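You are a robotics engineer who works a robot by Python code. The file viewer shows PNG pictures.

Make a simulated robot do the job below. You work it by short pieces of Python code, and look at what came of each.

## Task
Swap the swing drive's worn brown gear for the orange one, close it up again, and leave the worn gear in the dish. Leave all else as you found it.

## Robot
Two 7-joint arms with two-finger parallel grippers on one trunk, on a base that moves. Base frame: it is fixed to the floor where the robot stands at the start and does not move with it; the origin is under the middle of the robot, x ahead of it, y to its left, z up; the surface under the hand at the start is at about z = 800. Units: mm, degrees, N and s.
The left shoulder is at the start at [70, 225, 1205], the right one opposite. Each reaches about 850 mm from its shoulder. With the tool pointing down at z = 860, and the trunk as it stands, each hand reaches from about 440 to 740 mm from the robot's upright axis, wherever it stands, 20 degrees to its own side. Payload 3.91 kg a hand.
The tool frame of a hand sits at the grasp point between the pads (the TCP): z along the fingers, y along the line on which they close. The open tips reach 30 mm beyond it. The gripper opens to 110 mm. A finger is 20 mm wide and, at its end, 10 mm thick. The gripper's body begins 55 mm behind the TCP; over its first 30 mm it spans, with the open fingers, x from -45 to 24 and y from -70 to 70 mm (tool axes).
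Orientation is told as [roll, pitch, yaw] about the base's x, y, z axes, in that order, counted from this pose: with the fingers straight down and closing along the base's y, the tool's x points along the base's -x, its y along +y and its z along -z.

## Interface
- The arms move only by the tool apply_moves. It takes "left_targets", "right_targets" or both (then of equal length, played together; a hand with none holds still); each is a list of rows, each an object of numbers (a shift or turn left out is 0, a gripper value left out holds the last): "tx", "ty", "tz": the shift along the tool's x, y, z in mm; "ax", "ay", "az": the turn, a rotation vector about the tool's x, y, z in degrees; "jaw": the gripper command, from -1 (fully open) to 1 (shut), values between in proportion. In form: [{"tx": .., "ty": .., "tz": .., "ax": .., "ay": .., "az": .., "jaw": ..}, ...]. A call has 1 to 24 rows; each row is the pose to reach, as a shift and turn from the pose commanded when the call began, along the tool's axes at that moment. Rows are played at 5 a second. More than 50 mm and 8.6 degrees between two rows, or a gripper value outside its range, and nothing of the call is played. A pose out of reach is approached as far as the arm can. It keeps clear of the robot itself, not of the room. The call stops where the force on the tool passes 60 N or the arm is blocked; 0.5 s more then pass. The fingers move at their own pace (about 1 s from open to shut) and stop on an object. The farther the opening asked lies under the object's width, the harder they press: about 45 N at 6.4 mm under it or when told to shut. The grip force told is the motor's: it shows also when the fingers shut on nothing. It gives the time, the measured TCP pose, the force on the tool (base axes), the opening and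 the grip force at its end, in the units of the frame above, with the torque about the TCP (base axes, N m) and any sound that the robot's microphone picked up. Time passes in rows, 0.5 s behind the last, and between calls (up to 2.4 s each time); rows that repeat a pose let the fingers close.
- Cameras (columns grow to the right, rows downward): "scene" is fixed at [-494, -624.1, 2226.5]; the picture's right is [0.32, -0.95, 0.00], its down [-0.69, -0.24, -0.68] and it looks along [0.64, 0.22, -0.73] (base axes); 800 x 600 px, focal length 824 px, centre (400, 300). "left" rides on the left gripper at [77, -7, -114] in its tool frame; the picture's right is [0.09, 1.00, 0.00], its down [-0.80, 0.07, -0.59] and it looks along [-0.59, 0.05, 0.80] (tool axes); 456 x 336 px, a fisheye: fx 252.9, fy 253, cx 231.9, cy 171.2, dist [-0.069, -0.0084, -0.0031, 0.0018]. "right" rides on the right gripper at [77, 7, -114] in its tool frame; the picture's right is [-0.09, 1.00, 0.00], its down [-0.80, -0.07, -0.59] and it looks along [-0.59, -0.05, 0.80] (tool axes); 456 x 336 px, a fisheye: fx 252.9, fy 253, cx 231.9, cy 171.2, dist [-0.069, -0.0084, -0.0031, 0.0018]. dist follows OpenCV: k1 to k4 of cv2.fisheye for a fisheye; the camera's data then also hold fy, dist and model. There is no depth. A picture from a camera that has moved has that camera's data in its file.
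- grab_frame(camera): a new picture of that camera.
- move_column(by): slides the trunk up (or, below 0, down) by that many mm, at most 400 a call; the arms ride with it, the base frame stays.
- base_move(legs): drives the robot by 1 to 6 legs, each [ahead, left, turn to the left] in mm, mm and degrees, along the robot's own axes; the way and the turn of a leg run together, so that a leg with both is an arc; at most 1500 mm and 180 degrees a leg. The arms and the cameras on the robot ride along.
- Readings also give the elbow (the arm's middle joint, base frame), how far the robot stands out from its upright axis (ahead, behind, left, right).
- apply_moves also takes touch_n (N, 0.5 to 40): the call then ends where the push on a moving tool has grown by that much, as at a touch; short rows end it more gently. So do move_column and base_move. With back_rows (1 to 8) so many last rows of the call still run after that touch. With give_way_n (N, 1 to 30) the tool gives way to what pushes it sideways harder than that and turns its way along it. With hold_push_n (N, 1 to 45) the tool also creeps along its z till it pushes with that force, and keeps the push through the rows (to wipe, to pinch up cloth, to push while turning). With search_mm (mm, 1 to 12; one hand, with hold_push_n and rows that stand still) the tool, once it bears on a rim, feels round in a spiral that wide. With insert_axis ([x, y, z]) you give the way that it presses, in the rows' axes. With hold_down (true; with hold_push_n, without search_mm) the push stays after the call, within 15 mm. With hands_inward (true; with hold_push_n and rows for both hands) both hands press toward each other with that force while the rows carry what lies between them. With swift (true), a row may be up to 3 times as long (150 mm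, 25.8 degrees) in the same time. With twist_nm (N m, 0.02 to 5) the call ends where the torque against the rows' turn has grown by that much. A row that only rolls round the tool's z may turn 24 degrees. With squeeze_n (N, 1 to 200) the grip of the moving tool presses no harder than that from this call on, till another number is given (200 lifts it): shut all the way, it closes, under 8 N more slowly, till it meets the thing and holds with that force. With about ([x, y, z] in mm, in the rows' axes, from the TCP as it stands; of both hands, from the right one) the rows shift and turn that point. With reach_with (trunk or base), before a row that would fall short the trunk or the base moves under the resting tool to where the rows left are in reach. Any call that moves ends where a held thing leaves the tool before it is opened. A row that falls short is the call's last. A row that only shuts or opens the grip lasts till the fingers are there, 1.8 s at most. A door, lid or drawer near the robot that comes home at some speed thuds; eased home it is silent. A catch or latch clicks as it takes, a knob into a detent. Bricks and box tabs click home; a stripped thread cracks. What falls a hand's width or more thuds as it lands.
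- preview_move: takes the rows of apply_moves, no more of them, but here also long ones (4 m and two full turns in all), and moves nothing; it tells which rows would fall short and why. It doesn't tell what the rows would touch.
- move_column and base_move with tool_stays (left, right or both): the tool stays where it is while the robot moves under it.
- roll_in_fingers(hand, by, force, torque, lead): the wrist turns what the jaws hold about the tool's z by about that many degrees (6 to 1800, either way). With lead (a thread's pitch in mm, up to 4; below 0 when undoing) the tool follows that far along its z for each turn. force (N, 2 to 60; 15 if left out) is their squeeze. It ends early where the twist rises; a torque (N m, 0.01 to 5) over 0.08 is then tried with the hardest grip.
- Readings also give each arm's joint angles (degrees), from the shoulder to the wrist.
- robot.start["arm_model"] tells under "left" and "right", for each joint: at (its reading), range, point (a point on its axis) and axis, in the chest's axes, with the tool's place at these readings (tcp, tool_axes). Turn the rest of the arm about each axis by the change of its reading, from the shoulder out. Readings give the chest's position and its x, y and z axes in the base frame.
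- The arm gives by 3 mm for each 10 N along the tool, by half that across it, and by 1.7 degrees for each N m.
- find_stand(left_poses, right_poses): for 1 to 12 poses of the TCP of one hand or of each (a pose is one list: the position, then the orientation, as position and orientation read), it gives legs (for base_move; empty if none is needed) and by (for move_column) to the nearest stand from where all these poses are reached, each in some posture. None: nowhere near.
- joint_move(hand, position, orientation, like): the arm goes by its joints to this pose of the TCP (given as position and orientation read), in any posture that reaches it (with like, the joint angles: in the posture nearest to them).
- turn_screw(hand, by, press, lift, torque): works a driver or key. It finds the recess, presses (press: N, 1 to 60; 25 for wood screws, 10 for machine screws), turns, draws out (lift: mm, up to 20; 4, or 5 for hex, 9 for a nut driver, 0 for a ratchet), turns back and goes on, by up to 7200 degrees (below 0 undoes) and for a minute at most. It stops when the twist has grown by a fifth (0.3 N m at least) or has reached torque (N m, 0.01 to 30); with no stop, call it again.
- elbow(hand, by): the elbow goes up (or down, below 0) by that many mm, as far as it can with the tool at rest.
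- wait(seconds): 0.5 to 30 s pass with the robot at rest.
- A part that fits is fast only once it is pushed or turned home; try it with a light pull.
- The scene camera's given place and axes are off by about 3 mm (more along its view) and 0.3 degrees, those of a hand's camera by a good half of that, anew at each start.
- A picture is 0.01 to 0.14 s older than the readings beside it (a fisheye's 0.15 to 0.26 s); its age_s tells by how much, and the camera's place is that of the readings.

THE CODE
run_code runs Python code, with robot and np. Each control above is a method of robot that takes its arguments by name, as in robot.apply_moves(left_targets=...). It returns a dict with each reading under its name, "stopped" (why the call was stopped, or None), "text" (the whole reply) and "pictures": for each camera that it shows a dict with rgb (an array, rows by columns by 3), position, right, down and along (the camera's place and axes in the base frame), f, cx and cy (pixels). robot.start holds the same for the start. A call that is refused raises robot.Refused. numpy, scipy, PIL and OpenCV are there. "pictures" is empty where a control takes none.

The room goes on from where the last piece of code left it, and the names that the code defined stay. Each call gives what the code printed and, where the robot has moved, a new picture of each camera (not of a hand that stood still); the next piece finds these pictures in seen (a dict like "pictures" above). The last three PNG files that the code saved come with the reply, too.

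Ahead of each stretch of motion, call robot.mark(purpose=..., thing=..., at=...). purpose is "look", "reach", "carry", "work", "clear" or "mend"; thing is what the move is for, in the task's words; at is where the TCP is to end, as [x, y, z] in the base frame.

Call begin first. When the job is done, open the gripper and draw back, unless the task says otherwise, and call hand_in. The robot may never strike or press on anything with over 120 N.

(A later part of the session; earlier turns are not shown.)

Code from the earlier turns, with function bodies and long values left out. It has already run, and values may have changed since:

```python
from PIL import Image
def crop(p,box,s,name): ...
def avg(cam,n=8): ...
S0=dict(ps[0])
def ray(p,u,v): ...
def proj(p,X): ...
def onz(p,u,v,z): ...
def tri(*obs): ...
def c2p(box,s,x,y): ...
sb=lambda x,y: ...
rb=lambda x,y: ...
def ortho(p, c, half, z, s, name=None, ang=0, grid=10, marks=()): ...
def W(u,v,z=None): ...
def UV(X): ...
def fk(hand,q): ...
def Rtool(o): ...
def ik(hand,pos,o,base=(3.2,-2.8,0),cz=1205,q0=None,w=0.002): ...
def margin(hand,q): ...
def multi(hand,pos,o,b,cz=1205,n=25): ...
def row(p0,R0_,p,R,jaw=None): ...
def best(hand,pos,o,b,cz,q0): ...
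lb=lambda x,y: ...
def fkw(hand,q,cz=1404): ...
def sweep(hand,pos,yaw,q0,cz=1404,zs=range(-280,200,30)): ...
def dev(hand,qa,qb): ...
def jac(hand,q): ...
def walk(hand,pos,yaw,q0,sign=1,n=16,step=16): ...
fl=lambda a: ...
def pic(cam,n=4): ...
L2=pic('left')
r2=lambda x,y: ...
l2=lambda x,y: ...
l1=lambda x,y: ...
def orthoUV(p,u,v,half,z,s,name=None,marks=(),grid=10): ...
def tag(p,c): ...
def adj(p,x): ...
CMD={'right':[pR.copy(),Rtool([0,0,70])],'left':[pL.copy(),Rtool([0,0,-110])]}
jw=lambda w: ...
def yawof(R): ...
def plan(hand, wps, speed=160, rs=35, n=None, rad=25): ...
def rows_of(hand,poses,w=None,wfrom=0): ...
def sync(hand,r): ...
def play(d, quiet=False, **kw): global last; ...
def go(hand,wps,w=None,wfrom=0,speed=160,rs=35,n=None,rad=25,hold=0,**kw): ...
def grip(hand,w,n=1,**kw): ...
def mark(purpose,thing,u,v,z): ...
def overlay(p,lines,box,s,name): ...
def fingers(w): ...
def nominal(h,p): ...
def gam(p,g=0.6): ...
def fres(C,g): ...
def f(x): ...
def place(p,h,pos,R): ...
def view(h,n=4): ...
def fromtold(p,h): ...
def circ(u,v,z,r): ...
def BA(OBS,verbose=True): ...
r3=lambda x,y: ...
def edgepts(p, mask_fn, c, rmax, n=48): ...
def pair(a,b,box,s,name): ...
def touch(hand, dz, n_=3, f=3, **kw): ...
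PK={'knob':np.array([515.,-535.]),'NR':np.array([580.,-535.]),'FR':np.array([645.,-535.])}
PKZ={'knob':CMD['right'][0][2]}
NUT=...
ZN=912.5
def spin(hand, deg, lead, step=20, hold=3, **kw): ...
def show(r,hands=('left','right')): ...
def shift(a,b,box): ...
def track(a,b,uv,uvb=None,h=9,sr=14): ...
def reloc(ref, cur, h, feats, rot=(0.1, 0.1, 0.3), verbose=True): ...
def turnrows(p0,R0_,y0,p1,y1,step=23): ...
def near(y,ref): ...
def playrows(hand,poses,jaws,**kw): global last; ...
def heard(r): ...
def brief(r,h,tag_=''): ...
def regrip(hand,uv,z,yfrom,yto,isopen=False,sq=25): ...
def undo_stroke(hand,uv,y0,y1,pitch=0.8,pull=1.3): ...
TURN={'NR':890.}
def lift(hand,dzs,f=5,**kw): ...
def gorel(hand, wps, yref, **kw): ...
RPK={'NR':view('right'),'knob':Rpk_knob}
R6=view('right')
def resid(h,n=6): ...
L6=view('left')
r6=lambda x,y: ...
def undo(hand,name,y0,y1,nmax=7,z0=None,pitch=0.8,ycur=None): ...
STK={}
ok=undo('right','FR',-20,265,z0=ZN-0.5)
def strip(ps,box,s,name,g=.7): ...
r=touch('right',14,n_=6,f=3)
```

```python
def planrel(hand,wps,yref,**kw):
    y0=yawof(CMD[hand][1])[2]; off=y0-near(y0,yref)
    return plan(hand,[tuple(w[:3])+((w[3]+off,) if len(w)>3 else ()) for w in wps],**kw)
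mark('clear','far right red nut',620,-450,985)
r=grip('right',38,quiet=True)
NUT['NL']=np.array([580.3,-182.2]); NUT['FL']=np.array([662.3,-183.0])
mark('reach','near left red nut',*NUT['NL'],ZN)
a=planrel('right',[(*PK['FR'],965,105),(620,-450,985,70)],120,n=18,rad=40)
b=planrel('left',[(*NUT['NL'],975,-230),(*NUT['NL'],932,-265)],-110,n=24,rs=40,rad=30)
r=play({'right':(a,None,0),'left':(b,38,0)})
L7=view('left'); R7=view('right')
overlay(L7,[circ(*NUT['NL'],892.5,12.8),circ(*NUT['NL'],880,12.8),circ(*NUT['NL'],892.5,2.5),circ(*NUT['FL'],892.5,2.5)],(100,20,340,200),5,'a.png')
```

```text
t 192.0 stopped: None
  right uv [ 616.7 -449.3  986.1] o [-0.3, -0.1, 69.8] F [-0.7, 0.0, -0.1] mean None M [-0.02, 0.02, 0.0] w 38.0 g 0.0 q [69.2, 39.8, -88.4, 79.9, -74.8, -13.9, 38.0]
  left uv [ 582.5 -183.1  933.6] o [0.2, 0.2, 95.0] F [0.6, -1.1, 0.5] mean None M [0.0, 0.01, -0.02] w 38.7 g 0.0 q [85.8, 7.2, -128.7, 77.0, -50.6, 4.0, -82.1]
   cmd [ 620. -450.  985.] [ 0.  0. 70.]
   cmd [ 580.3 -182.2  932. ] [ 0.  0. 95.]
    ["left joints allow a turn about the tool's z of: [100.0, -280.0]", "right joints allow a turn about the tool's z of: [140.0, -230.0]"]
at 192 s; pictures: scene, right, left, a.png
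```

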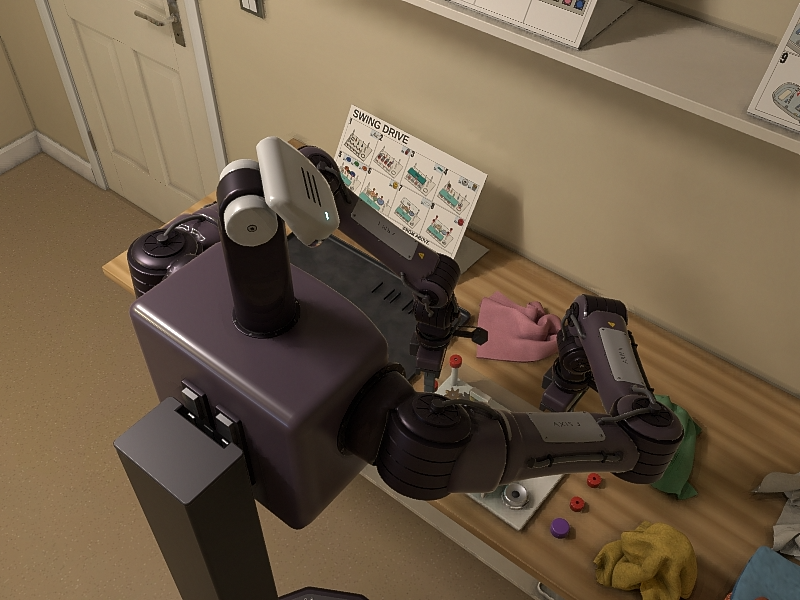

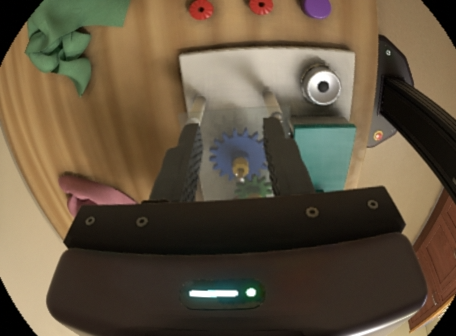

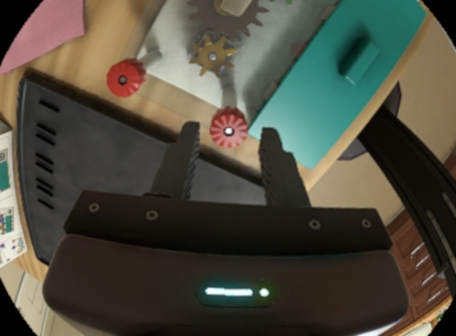

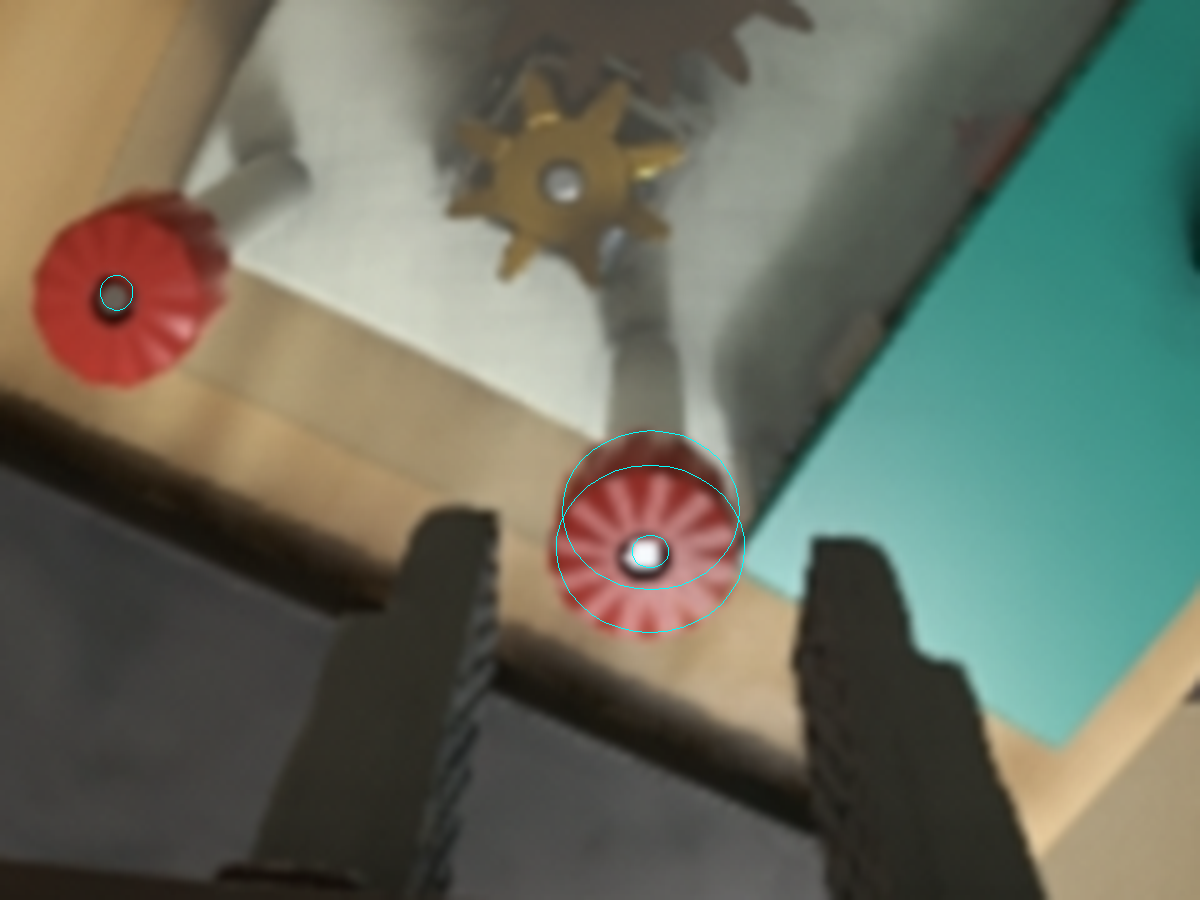

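```python
l7=lambda x,y:c2p((100,20),5,x,y)
X=UV(onz(L7,*l7(645,555),892.5)); print(X,UV(onz(L7,*l7(114,298),892.5)))
NUT['NL']=X[:2]; NUT['FL']=UV(onz(L7,*l7(114,298),892.5))[:2]
def undo(hand,name,yfirst,y0,y1,nmax=7,z0=ZN,pitch=1.0):
    for k in range(nmax):
        z=z0+pitch*TURN[name]/360; ya=yfirst if k==0 else y0
        if k:
            r=regrip(hand,NUT[name],z,y1,y0)
            if r['stopped']: brief(r,hand,'regrip'); return False
        pull=2.0 if TURN[name]+(y1-ya)>1300 else 0
        r=undo_stroke(hand,NUT[name],ya,y1,pitch,pull); TURN[name]+=y1-ya; brief(r,hand,'%s %d'%(name,TURN[name]))
        STK.setdefault(name,[]).append(view(hand,2))
        if r['stopped'] or np.hypot(*r[hand+'_mean force'][:2])>7: return False
        if pull and r[hand+'_mean force'][2]>-1.3: return True
    return False
TURN['NL']=0
r=go('left',[(*NUT['NL'],ZN)],speed=50)
r=grip('left',0,n=2,squeeze_n=25); STK['NL']=[view('left')]
mark('work','near left red nut',*NUT['NL'],ZN+5)
ok=undo('left','NL',95,25,335); print(ok)
strip(STK['NL'],(207,112,257,172),5,'a.png')
```

```text
[ 580.7 -181.4  892.5] [ 662.4 -182.2  892.5]
t 193.1 stopped: None
  left uv [ 582.1 -181.1  913.1] o [0.2, 0.2, 95.0] F [1.0, -0.5, 0.1] mean None M [0.01, 0.0, 0.0] w 38.7 g 0.1 q [83.2, 6.0, -129.7, 73.8, -49.1, 3.7, -83.3]
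   cmd [ 580.7 -181.4  912.5] [ 0.  0. 95.]
    ["left joints allow a turn about the tool's z of: [100.0, -360.0]"]
t 194.7 stopped: None
  left uv [ 580.2 -181.6  914.2] o [0.1, 0.0, 94.8] F [2.0, 2.2, 2.1] mean [0.33, 0.92, 0.75] M [-0.08, 0.11, -0.19] w 23.4 g 26.8 q [83.2, 6.0, -129.7, 73.9, -49.1, 3.7, -83.3]
   cmd [ 580.7 -181.4  912.5] [ 0.  0. 95.]
    ["left joints allow a turn about the tool's z of: [100.0, -360.0]"]
NL 240 t 197.8 [ 582.2 -183.6  913.5] yaw -24.6 F [2.14, -1.69, 1.97] Mz -0.03 w 23.4 g 26.3 J7 127.7 []
NL 550 t 206.7 [ 581.6 -180.9  915.1] yaw -24.9 F [1.03, 1.09, 2.13] Mz 0.0 w 23.9 g 26.6 J7 122.3 []
NL 860 t 215.6 [ 581.7 -181.5  915.3] yaw -25.0 F [0.22, -0.66, 2.73] Mz -0.02 w 24.0 g 25.6 J7 122.4 []
NL 1170 t 225.2 [ 581.6 -181.4  915.7] yaw -25.0 F [-0.36, -2.32, 0.51] Mz 0.02 w 24.8 g 26.5 J7 122.9 []
Traceback (most recent call last):
  File "code43", line 21, in <module>
    ok=undo('left','NL',95,25,335); print(ok)
  File "code43", line 12, in undo
    r=undo_stroke(hand,NUT[name],ya,y1,pitch,pull); TURN[name]+=y1-ya; brief(r,hand,'%s %d'%(name,TURN[name]))
  File "code35", line 25, in undo_stroke
    return playrows(hand,ps+[e]*3,[None]*(len(ps)+3))
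  File "code35", line 11, in playrows
    r=robot.apply_moves(**{hand+'_targets':rows},**kw); last=r
Refused: row 15 steps farther than a row can; nothing moved
at 230 s; pictures: scene, left
```

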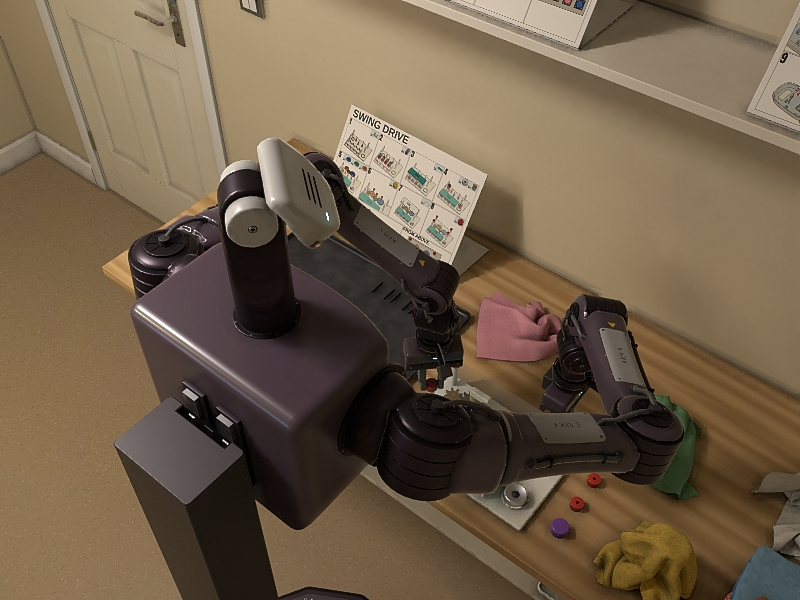

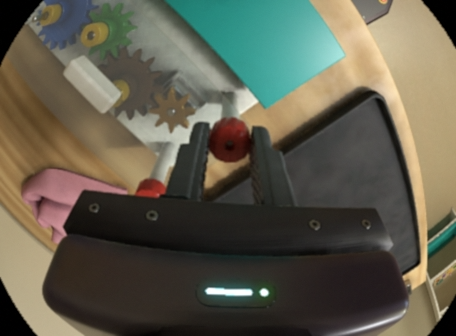

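```python
def undo_stroke(hand,uv,y0,y1,pitch=1.25,pull=1.3):
    p0,R0_=CMD[hand]; p1=p0+[0,0,pitch*(y1-y0)/360]; ps=turnrows(p0,R0_,y0,p1,y1)
    e=(p1+[0,0,pull],ps[-1][1])
    return playrows(hand,ps+[e]*3,[None]*(len(ps)+3))
r=undo_stroke('left',NUT['NL'],25,345,1.25,2.0); TURN['NL']+=320; brief(r,'left','NL %d'%TURN['NL'])
STK['NL'].append(view('left'))
strip(STK['NL'],(207,112,257,172),5,'a.png')
```

```text
NL 1490 t 234.3 [ 579.8 -182.2  918.2] yaw -14.9 F [1.07, -2.19, -0.13] Mz 0.0 w 25.1 g 21.8 J7 132.1 []
at 234 s; pictures: scene, left, a.png
```

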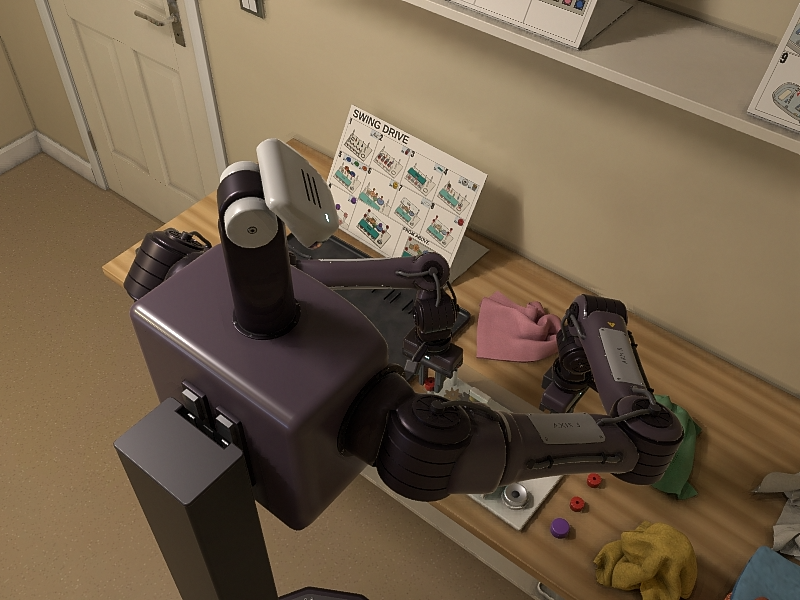

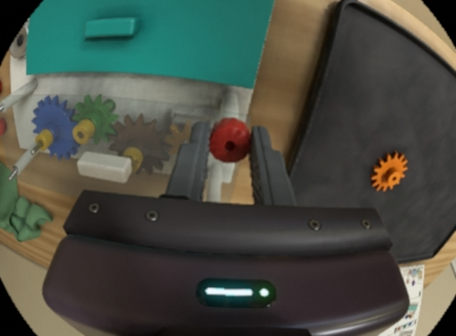

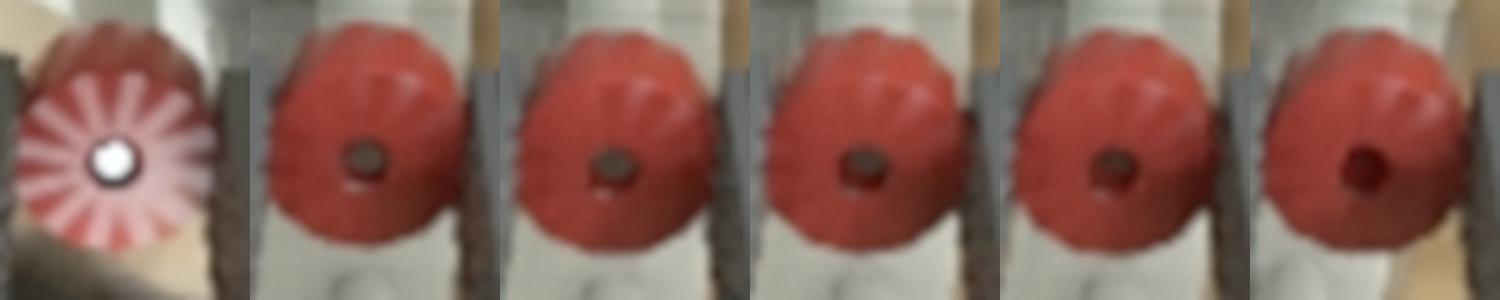

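```python
PK['NL']=np.array([515.,-35.]); PK['FL']=np.array([580.,-35.]); PK['col']=np.array([645.,-35.])
mark('carry','near left red nut',*PK['NL'],836)
r=lift('left',[1.5,4,8,12,15],f=4)
assert not r['stopped']
r=gorel('left',[(*NUT['NL'],955,330),(*PK['NL'],940,245),(*PK['NL'],846,200)],345,speed=170,rs=40,rad=25)
assert not r['stopped']
r=touch('left',16,n_=7,f=3)
PKZ['NL']=CMD['left'][0][2]; RPK['NL']=view('left'); print(PKZ)
```

```text
t 235.6 stopped: None
  left uv [ 580.6 -181.5  934.8] o [0.0, 0.1, -15.1] F [-0.3, 0.2, -0.7] mean None M [-0.04, 0.01, 0.02] w 25.1 g 21.4 q [49.4, 14.2, -66.8, 68.0, -82.5, -40.0, 137.8]
   cmd [ 580.7 -181.4  933.9] [  0.   0. -15.]
    ["left joints allow a turn about the tool's z of: [350.0, -30.0]"]
t 241.4 stopped: None
  left uv [515.1 -35.5 844.6] o [0.1, -0.2, -159.9] F [0.0, 0.6, 0.0] mean None M [0.01, 0.0, -0.02] w 25.1 g 22.2 q [66.5, 35.1, -117.1, 84.4, -47.3, -15.2, -1.7]
   cmd [515. -35. 846.] [   0.    0. -160.]
    ["left joints allow a turn about the tool's z of: [180.0, -350.0]"]
t 243.1 stopped: stopped in row 6 (left hand): the force on the tool changed by as much as was asked; the commanded pose now lies on the row's line, as far along as the tool got
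  left uv [515.6 -35.4 836.4] o [0.1, -0.2, -159.9] F [0.0, -0.5, -0.6] mean None M [0.01, 0.0, 0.03] w 25.1 g 21.6 q [66.1, 33.9, -118.4, 82.5, -45.7, -14.4, -1.9]
   cmd [515.6 -35.4 836.4] [   0.1   -0.2 -159.9]
    ["left joints allow a turn about the tool's z of: [180.0, -350.0]", "stopped in row 6 (left hand): the force on the tool changed by as much as was asked; the commanded pose now lies on the row's line, as far along as the tool got"]
{'knob': np.float64(833.0), 'NR': np.float64(833.0), 'FR': np.float64(831.4), 'NL': np.float64(836.4)}
at 243 s; pictures: scene, left
```

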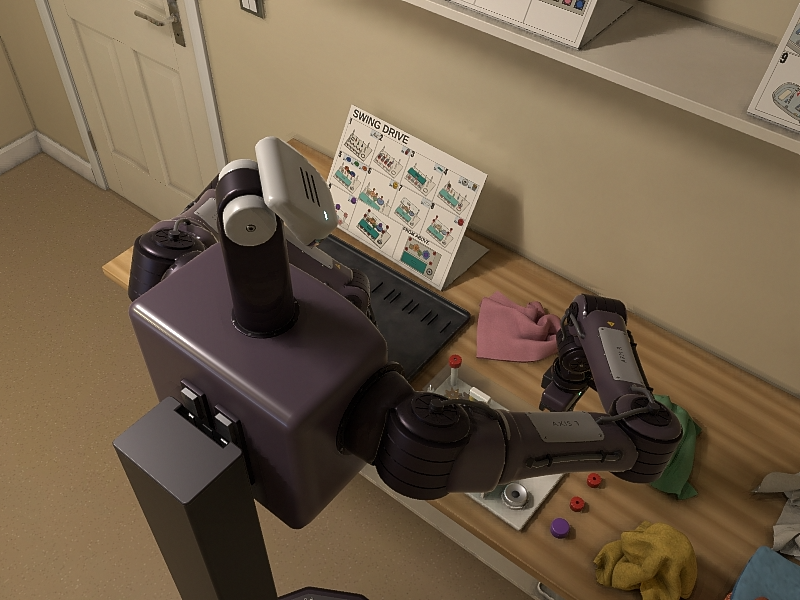

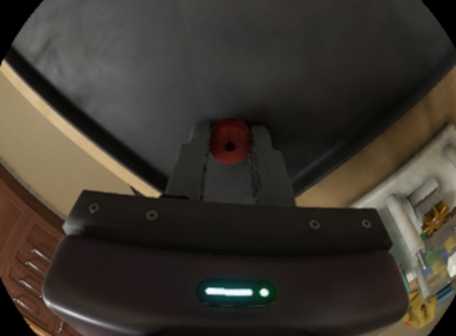

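```python
mark('clear','near left red nut',*PK['NL'],900)
r=grip('left',38,quiet=True)
mark('reach','far left red nut',*NUT['FL'],ZN)
r=gorel('left',[(*PK['NL'],950,165),(*NUT['FL'],955,65),(*NUT['FL'],932,50)],200,speed=170,rs=40,rad=30)
L8=view('left')
overlay(L8,[circ(*NUT['FL'],892.5,12.8),circ(*NUT['FL'],880,12.8),circ(*NUT['FL'],892.5,2.5),circ(*NUT['NL'],892.5,2.5)],(160,0,400,200),5,'a.png')
```

```text
t 250.0 stopped: None
  left uv [ 662.  -183.1  932.2] o [-0.1, 0.4, 49.9] F [-1.1, 0.8, 1.0] mean None M [0.03, -0.02, -0.03] w 37.8 g 0.0 q [82.4, -0.5, -129.7, 53.1, -52.0, 15.9, -138.0]
   cmd [ 662.4 -182.2  932. ] [ 0.  0. 50.]
    ["left joints allow a turn about the tool's z of: [40.0, -360.0]"]
at 250 s; pictures: scene, left, a.png
```

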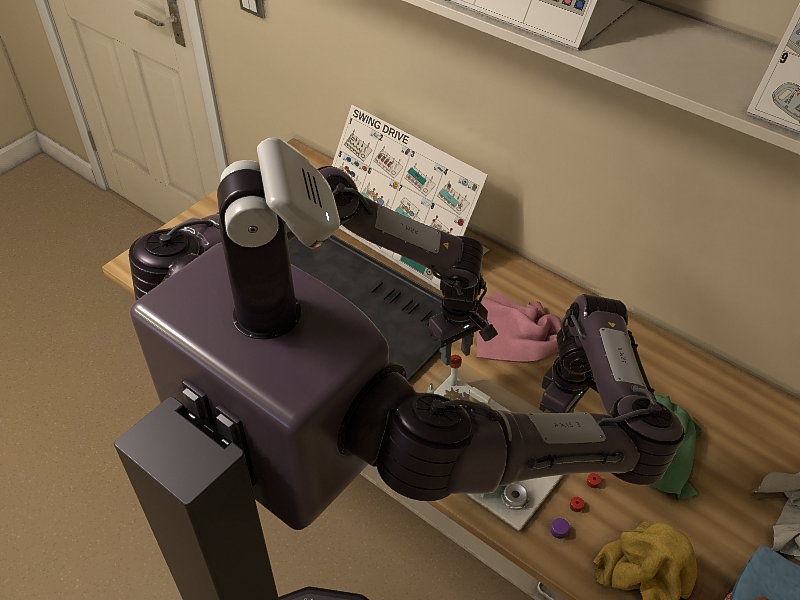

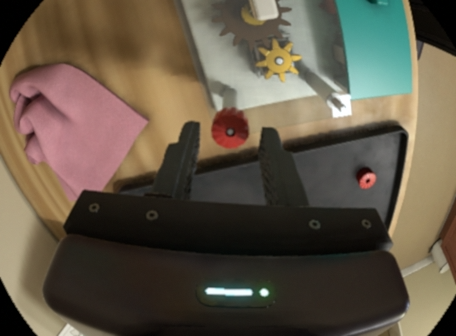

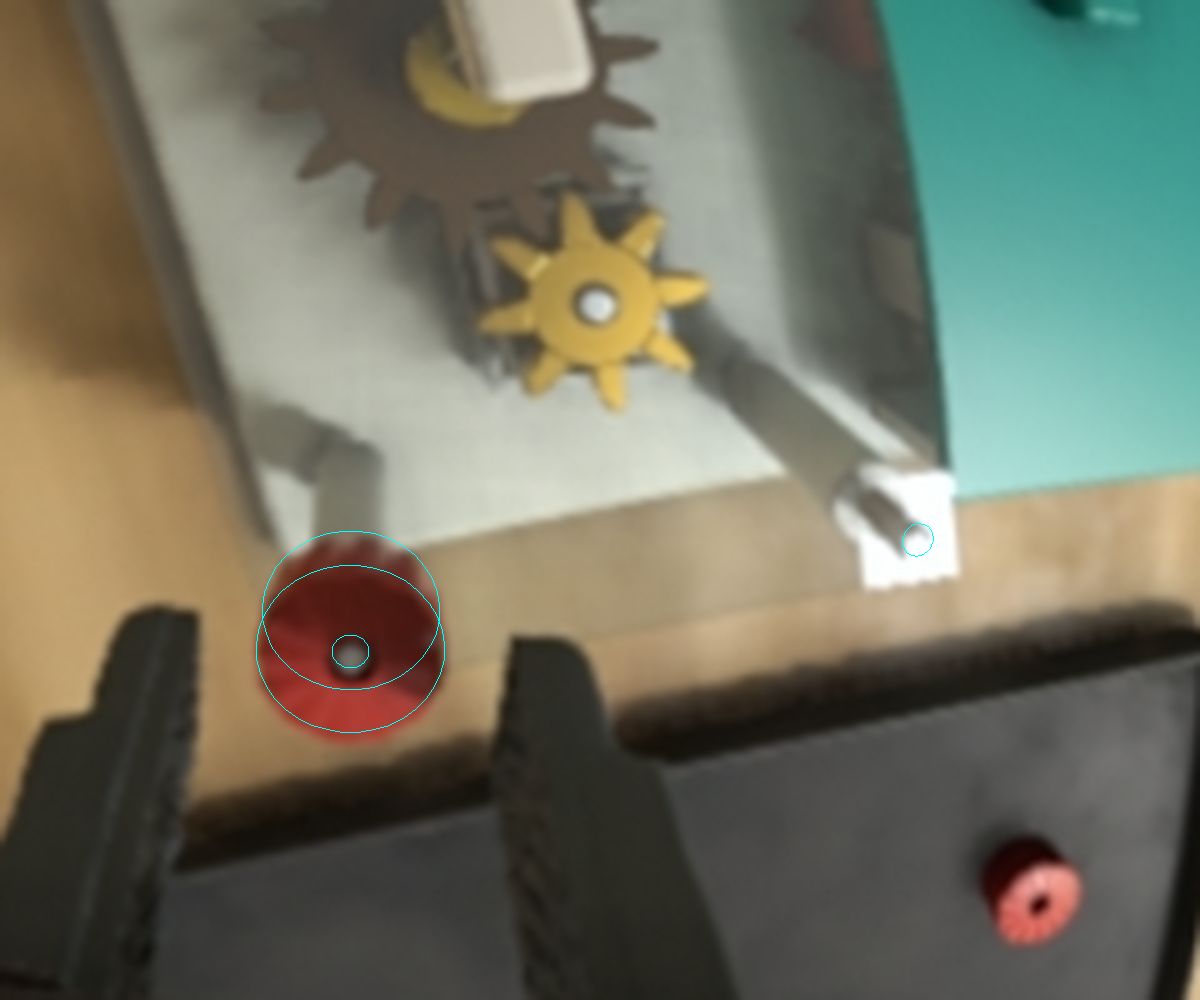

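```python
l8=lambda x,y:c2p((160,0),5,x,y)
X=UV(onz(L8,*l8(351,660),893.0)); print(X); NUT['FL']=X[:2]; TURN['FL']=0
r=go('left',[(*NUT['FL'],ZN)],speed=50)
r=grip('left',0,n=2,squeeze_n=25); STK['FL']=[view('left')]
mark('work','far left red nut',*NUT['FL'],ZN+5)
ok=undo('left','FL',50,35,340,pitch=1.1); print(ok)
strip(STK['FL'],(207,112,257,172),5,'a.png')
```

```text
[ 662.6 -181.2  893. ]
t 251.1 stopped: None
  left uv [ 663.1 -182.   913. ] o [0.0, 0.5, 49.9] F [0.4, -0.7, -0.5] mean None M [-0.01, -0.02, 0.0] w 37.8 g 0.1 q [79.4, -2.4, -131.2, 48.4, -50.5, 16.9, -139.0]
   cmd [ 662.6 -181.2  912.5] [ 0.  0. 50.]
    ["left joints allow a turn about the tool's z of: [40.0, -360.0]"]
t 252.7 stopped: None
  left uv [ 663.5 -181.6  913.2] o [-0.1, 0.3, 49.7] F [1.4, -0.9, 1.7] mean [0.74, -0.77, 0.06] M [-0.04, 0.19, -0.09] w 23.5 g 21.3 q [79.6, -2.3, -131.2, 48.9, -50.5, 16.5, -139.0]
   cmd [ 662.6 -181.2  912.5] [ 0.  0. 50.]
    ["left joints allow a turn about the tool's z of: [40.0, -360.0]"]
FL 290 t 256.2 [ 664.1 -182.9  915.5] yaw -19.8 F [0.95, -3.46, 0.08] Mz -0.02 w 23.5 g 26.2 J7 103.6 []
FL 595 t 265.9 [ 663.1 -181.5  915.6] yaw -19.8 F [0.5, 0.84, 0.75] Mz 0.05 w 24.2 g 26.2 J7 102.3 []
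FL 900 t 274.8 [ 662.7 -181.4  916.1] yaw -19.9 F [0.03, 0.32, 0.75] Mz 0.01 w 24.7 g 26.8 J7 103.3 []
FL 1205 t 283.9 [ 662.3 -181.8  916.3] yaw -19.8 F [-2.78, -0.57, -0.17] Mz 0.0 w 24.6 g 26.0 J7 102.2 []
FL 1510 t 292.6 [ 664.  -182.2  919.1] yaw -20.0 F [-0.48, 0.02, -0.18] Mz 0.01 w 23.5 g 25.6 J7 102.8 []
True
at 293 s; pictures: scene, left, a.png
```

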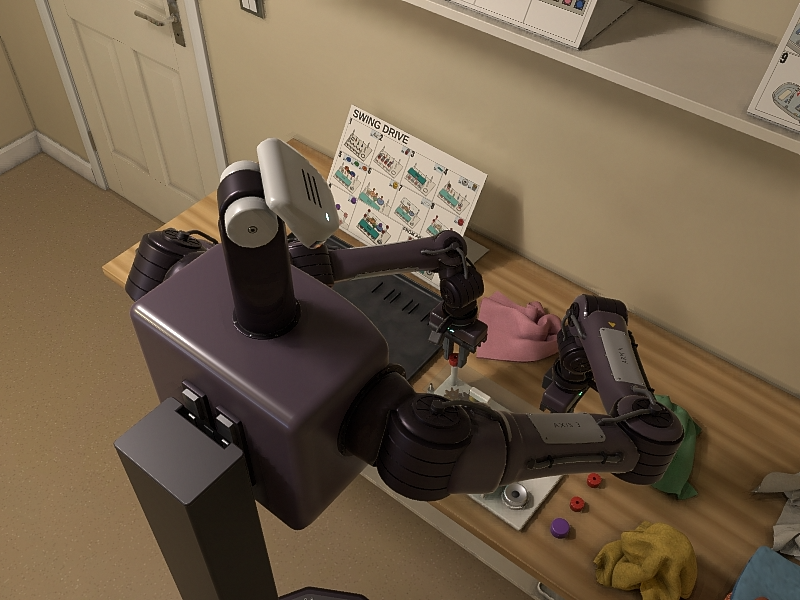

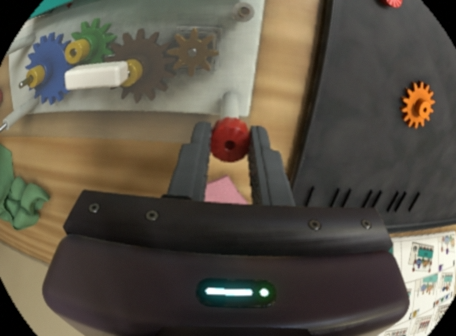

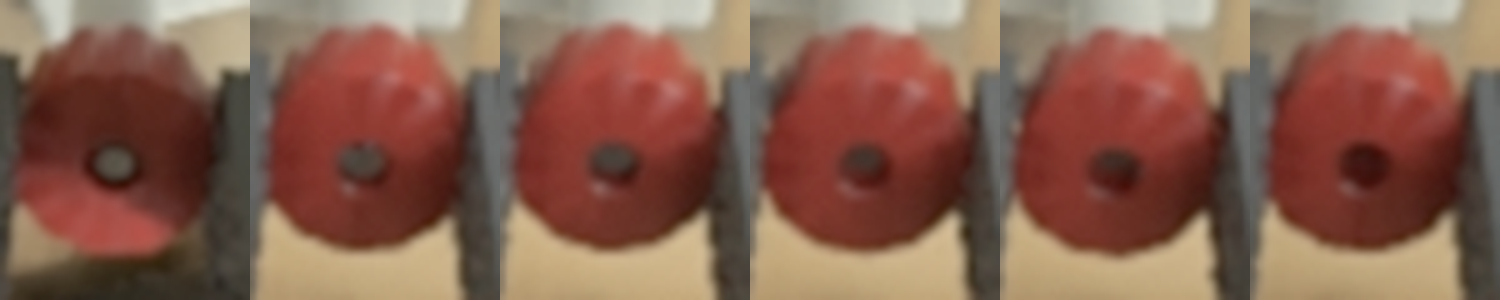

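```python
mark('carry','far left red nut',*PK['FL'],836)
r=lift('left',[1.5,4,8,12,15],f=4)
assert not r['stopped']
r=gorel('left',[(*NUT['FL'],955,325),(*PK['FL'],940,245),(*PK['FL'],844,205)],340,speed=170,rs=40,rad=25)
assert not r['stopped']
r=touch('left',14,n_=6,f=3)
assert r['stopped']
PKZ['FL']=CMD['left'][0][2]; RPK['FL']=view('left'); print(PKZ)
mark('clear','far left red nut',610,-100,975)
r=grip('left',38,quiet=True)
HD=np.array([620.3,-274.5])
mark('reach','handle of the clear cover',*HD,914)
a=planrel('right',[(*HD,980,70),(*HD,942,70)],70,n=14,rad=40)
b=planrel('left',[(*PK['FL'],930,215),(615,-95,975,250)],205,n=14,rad=40)
r=play({'right':(a,32,0),'left':(b,None,0)})
R9=view('right'); L9=view('left')
def box3(u0,u1,v0,v1,z): return [np.r_[W(a,b),z] for a,b in [(u0,v0),(u1,v0),(u1,v1),(u0,v1),(u0,v0)]]
overlay(R9,[box3(613.5,627,-296.5,-252.5,896),box3(613.5,627,-296.5,-252.5,880),circ(619.5,-358.5,889,2.5),circ(603.7,-304,873.3,9)],(140,0,340,200),5,'a.png')
crop(gam(L9,.8),(150,70,330,210),6,'b.png')
```

```text
t 294.0 stopped: None
  left uv [ 664.9 -181.3  936.1] o [0.0, 0.2, -20.1] F [0.2, -0.3, -0.8] mean None M [-0.02, 0.02, 0.02] w 23.5 g 25.9 q [52.9, 2.1, -51.2, 38.9, -75.3, -48.9, 106.8]
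   cmd [ 662.6 -181.2  934.1] [  0.   0. -20.]
    ["left joints allow a turn about the tool's z of: [330.0, -150.0]"]
t 299.6 stopped: None
  left uv [580.6 -35.3 845. ] o [-0.1, 0.2, -154.8] F [0.2, 0.7, -0.9] mean None M [0.02, 0.01, -0.02] w 23.5 g 25.3 q [56.6, 30.7, -95.9, 66.8, -56.8, -17.1, -12.0]
   cmd [580. -35. 844.] [   0.    0. -155.]
    ["left joints allow a turn about the tool's z of: [190.0, -340.0]"]
t 301.0 stopped: stopped in row 5 (left hand): the force on the tool changed by as much as was asked; the commanded pose now lies on the row's line, as far along as the tool got
  left uv [580.2 -36.1 837.6] o [-0.1, 0.0, -155.2] F [-0.4, 0.2, -0.1] mean None M [0.01, -0.02, -0.01] w 23.5 g 25.4 q [56.2, 30.0, -96.2, 65.5, -56.0, -16.9, -13.0]
   cmd [580.2 -36.1 837.6] [  -0.1    0.  -155.2]
    ["left joints allow a turn about the tool's z of: [190.0, -340.0]", "stopped in row 5 (left hand): the force on the tool changed by as much as was asked; the commanded pose now lies on the row's line, as far along as the tool got"]
{'knob': np.float64(833.0), 'NR': np.float64(833.0), 'FR': np.float64(831.4), 'NL': np.float64(836.4), 'FL': np.float64(837.6)}
t 306.1 stopped: None
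  right uv [ 618.8 -274.3  943.3] o [-0.2, 0.0, 69.8] F [0.0, -0.4, 0.1] mean None M [-0.03, 0.01, 0.0] w 32.3 g 0.1 q [69.9, 11.3, -97.7, 62.6, -70.2, -12.5, 50.6]
  left uv [615.6 -95.5 975.9] o [-0.1, 0.0, -110.1] F [0.6, 0.6, 0.9] mean None M [-0.02, 0.01, 0.03] w 38.3 g 0.1 q [71.1, 27.9, -92.9, 77.1, -74.4, -13.7, 47.8]
   cmd [ 620.3 -274.5  942. ] [ 0.  0. 70.]
   cmd [615. -95. 975.] [   0.    0. -110.]
    ["left joints allow a turn about the tool's z of: [240.0, -130.0]", "right joints allow a turn about the tool's z of: [260.0, -250.0]"]
at 306 s; pictures: scene, right, left, a.png, b.png
```

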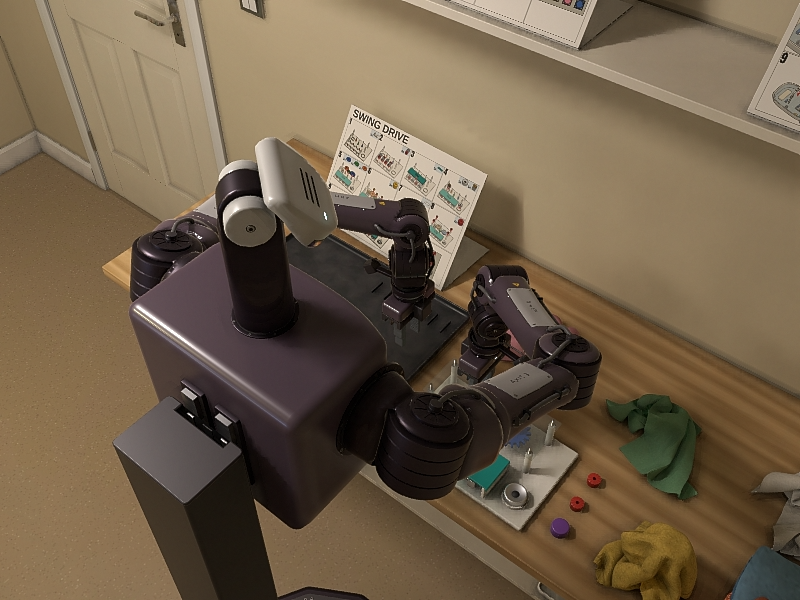

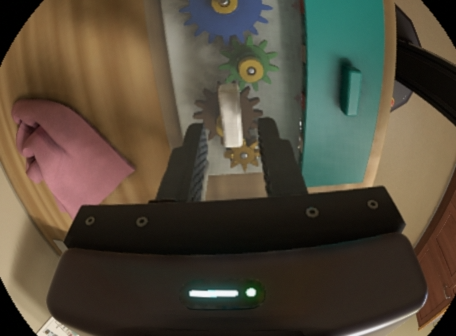

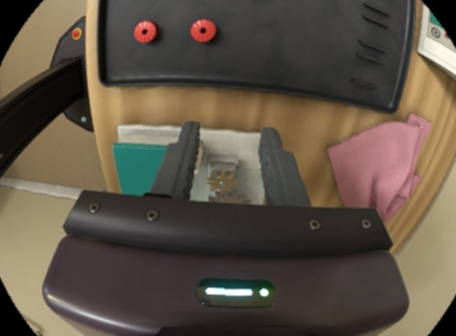

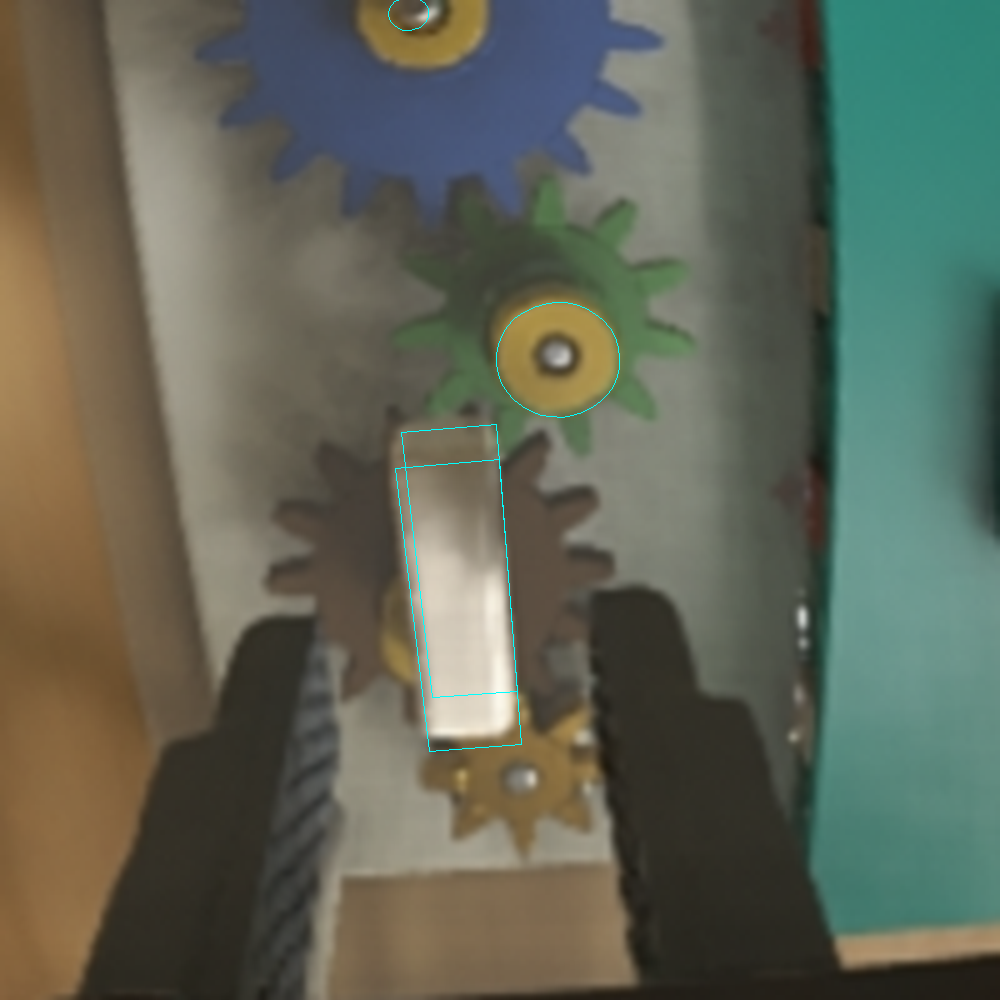

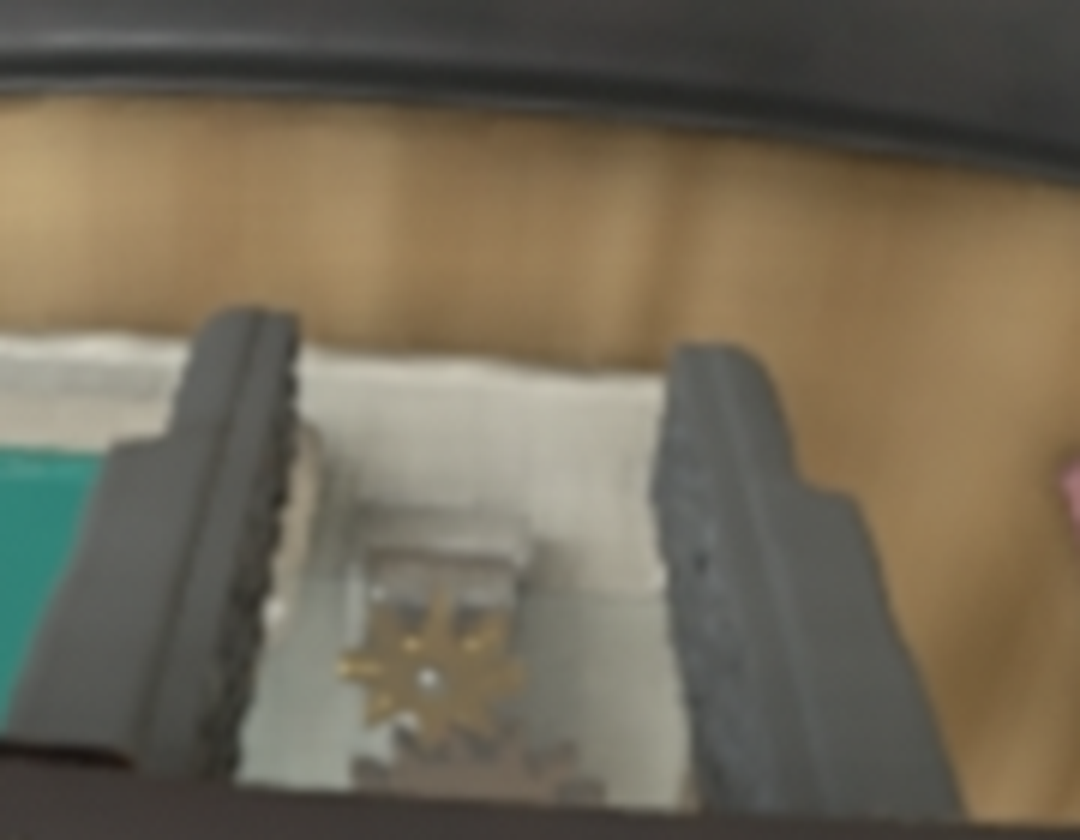

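```python
HD=np.array([621.1,-283.0])
r=go('right',[(*HD,913,69.8)],w=26,speed=50)
Rc_pre=view('right')
r=grip('right',0,n=3,squeeze_n=60)
Rc0=view('right'); Lc0=view('left'); Pc0=[CMD['right'][0].copy(),CMD['right'][1].copy()]
pair(gam(Rc_pre,.8),gam(Rc0,.8),(150,0,320,200),4,'a.png')
```

```text
t 308.1 stopped: None
  right uv [ 622.4 -282.6  913.7] o [-0.3, 0.1, 69.8] F [-0.5, -0.2, 0.3] mean None M [-0.04, 0.0, -0.01] w 26.3 g 0.0 q [67.4, 10.4, -99.2, 58.3, -66.6, -12.5, 47.2]
   cmd [ 621.1 -283.   913. ] [ 0.   0.  69.8]
    ["right joints allow a turn about the tool's z of: [250.0, -250.0]"]
t 309.0 stopped: None
  right uv [ 621.1 -283.8  913.9] o [-0.2, -0.1, 69.6] F [-1.7, -0.2, 0.3] mean [-0.56, 0.07, 0.38] M [0.02, -0.04, -0.06] w 13.0 g 44.8 q [67.4, 10.5, -99.1, 58.3, -66.7, -12.4, 47.1]
   cmd [ 621.1 -283.   913. ] [ 0.   0.  69.8]
    ["right joints allow a turn about the tool's z of: [250.0, -250.0]"]
at 309 s; pictures: scene, right, a.png
```

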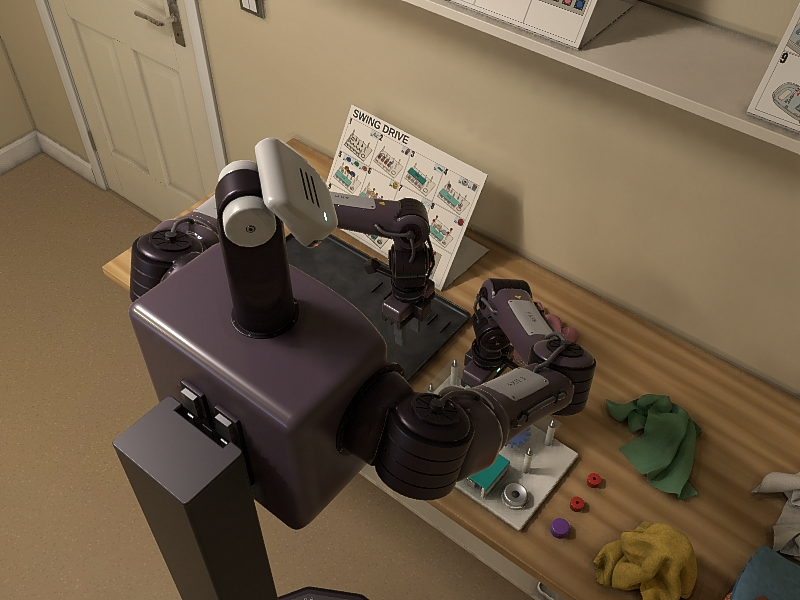

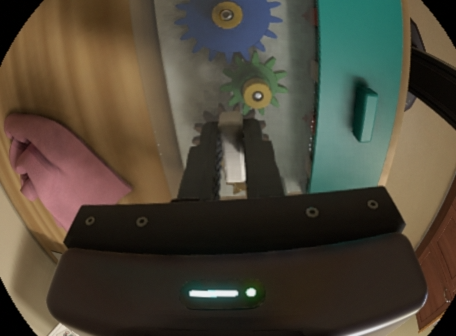

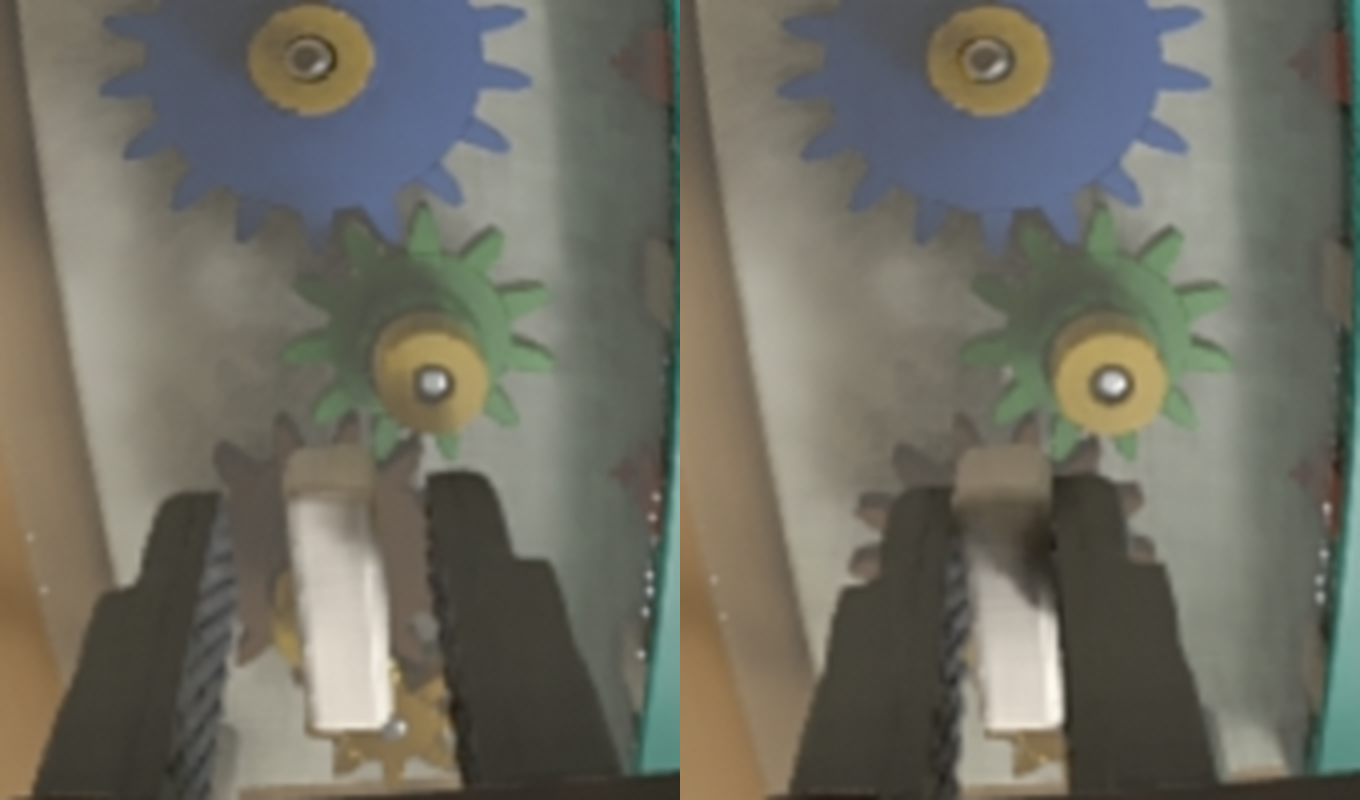

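```python
mark('carry','clear cover',620,-505,985)
r=lift('right',[1,2.5,5,9,13,17,21],f=6)
Rc1=view('right'); Lc1=view('left'); Pc1=[CMD['right'][0].copy(),CMD['right'][1].copy()]
pair(gam(Rc0,.8),gam(Rc1,.8),(140,0,330,200),3.5,'a.png'); pair(gam(Lc0,.8),gam(Lc1,.8),(170,110,300,210),5,'b.png')
```

```text
t 311.1 stopped: None
  right uv [ 621.5 -282.   935. ] o [-0.3, -0.1, 69.7] F [0.4, -0.5, -1.4] mean None M [0.04, 0.03, -0.03] w 13.0 g 45.0 q [69.1, 12.1, -97.7, 62.2, -69.3, -12.8, 49.1]
   cmd [ 621.1 -283.   934. ] [ 0.   0.  69.8]
    ["right joints allow a turn about the tool's z of: [260.0, -250.0]"]
at 311 s; pictures: scene, right, a.png, b.png
```

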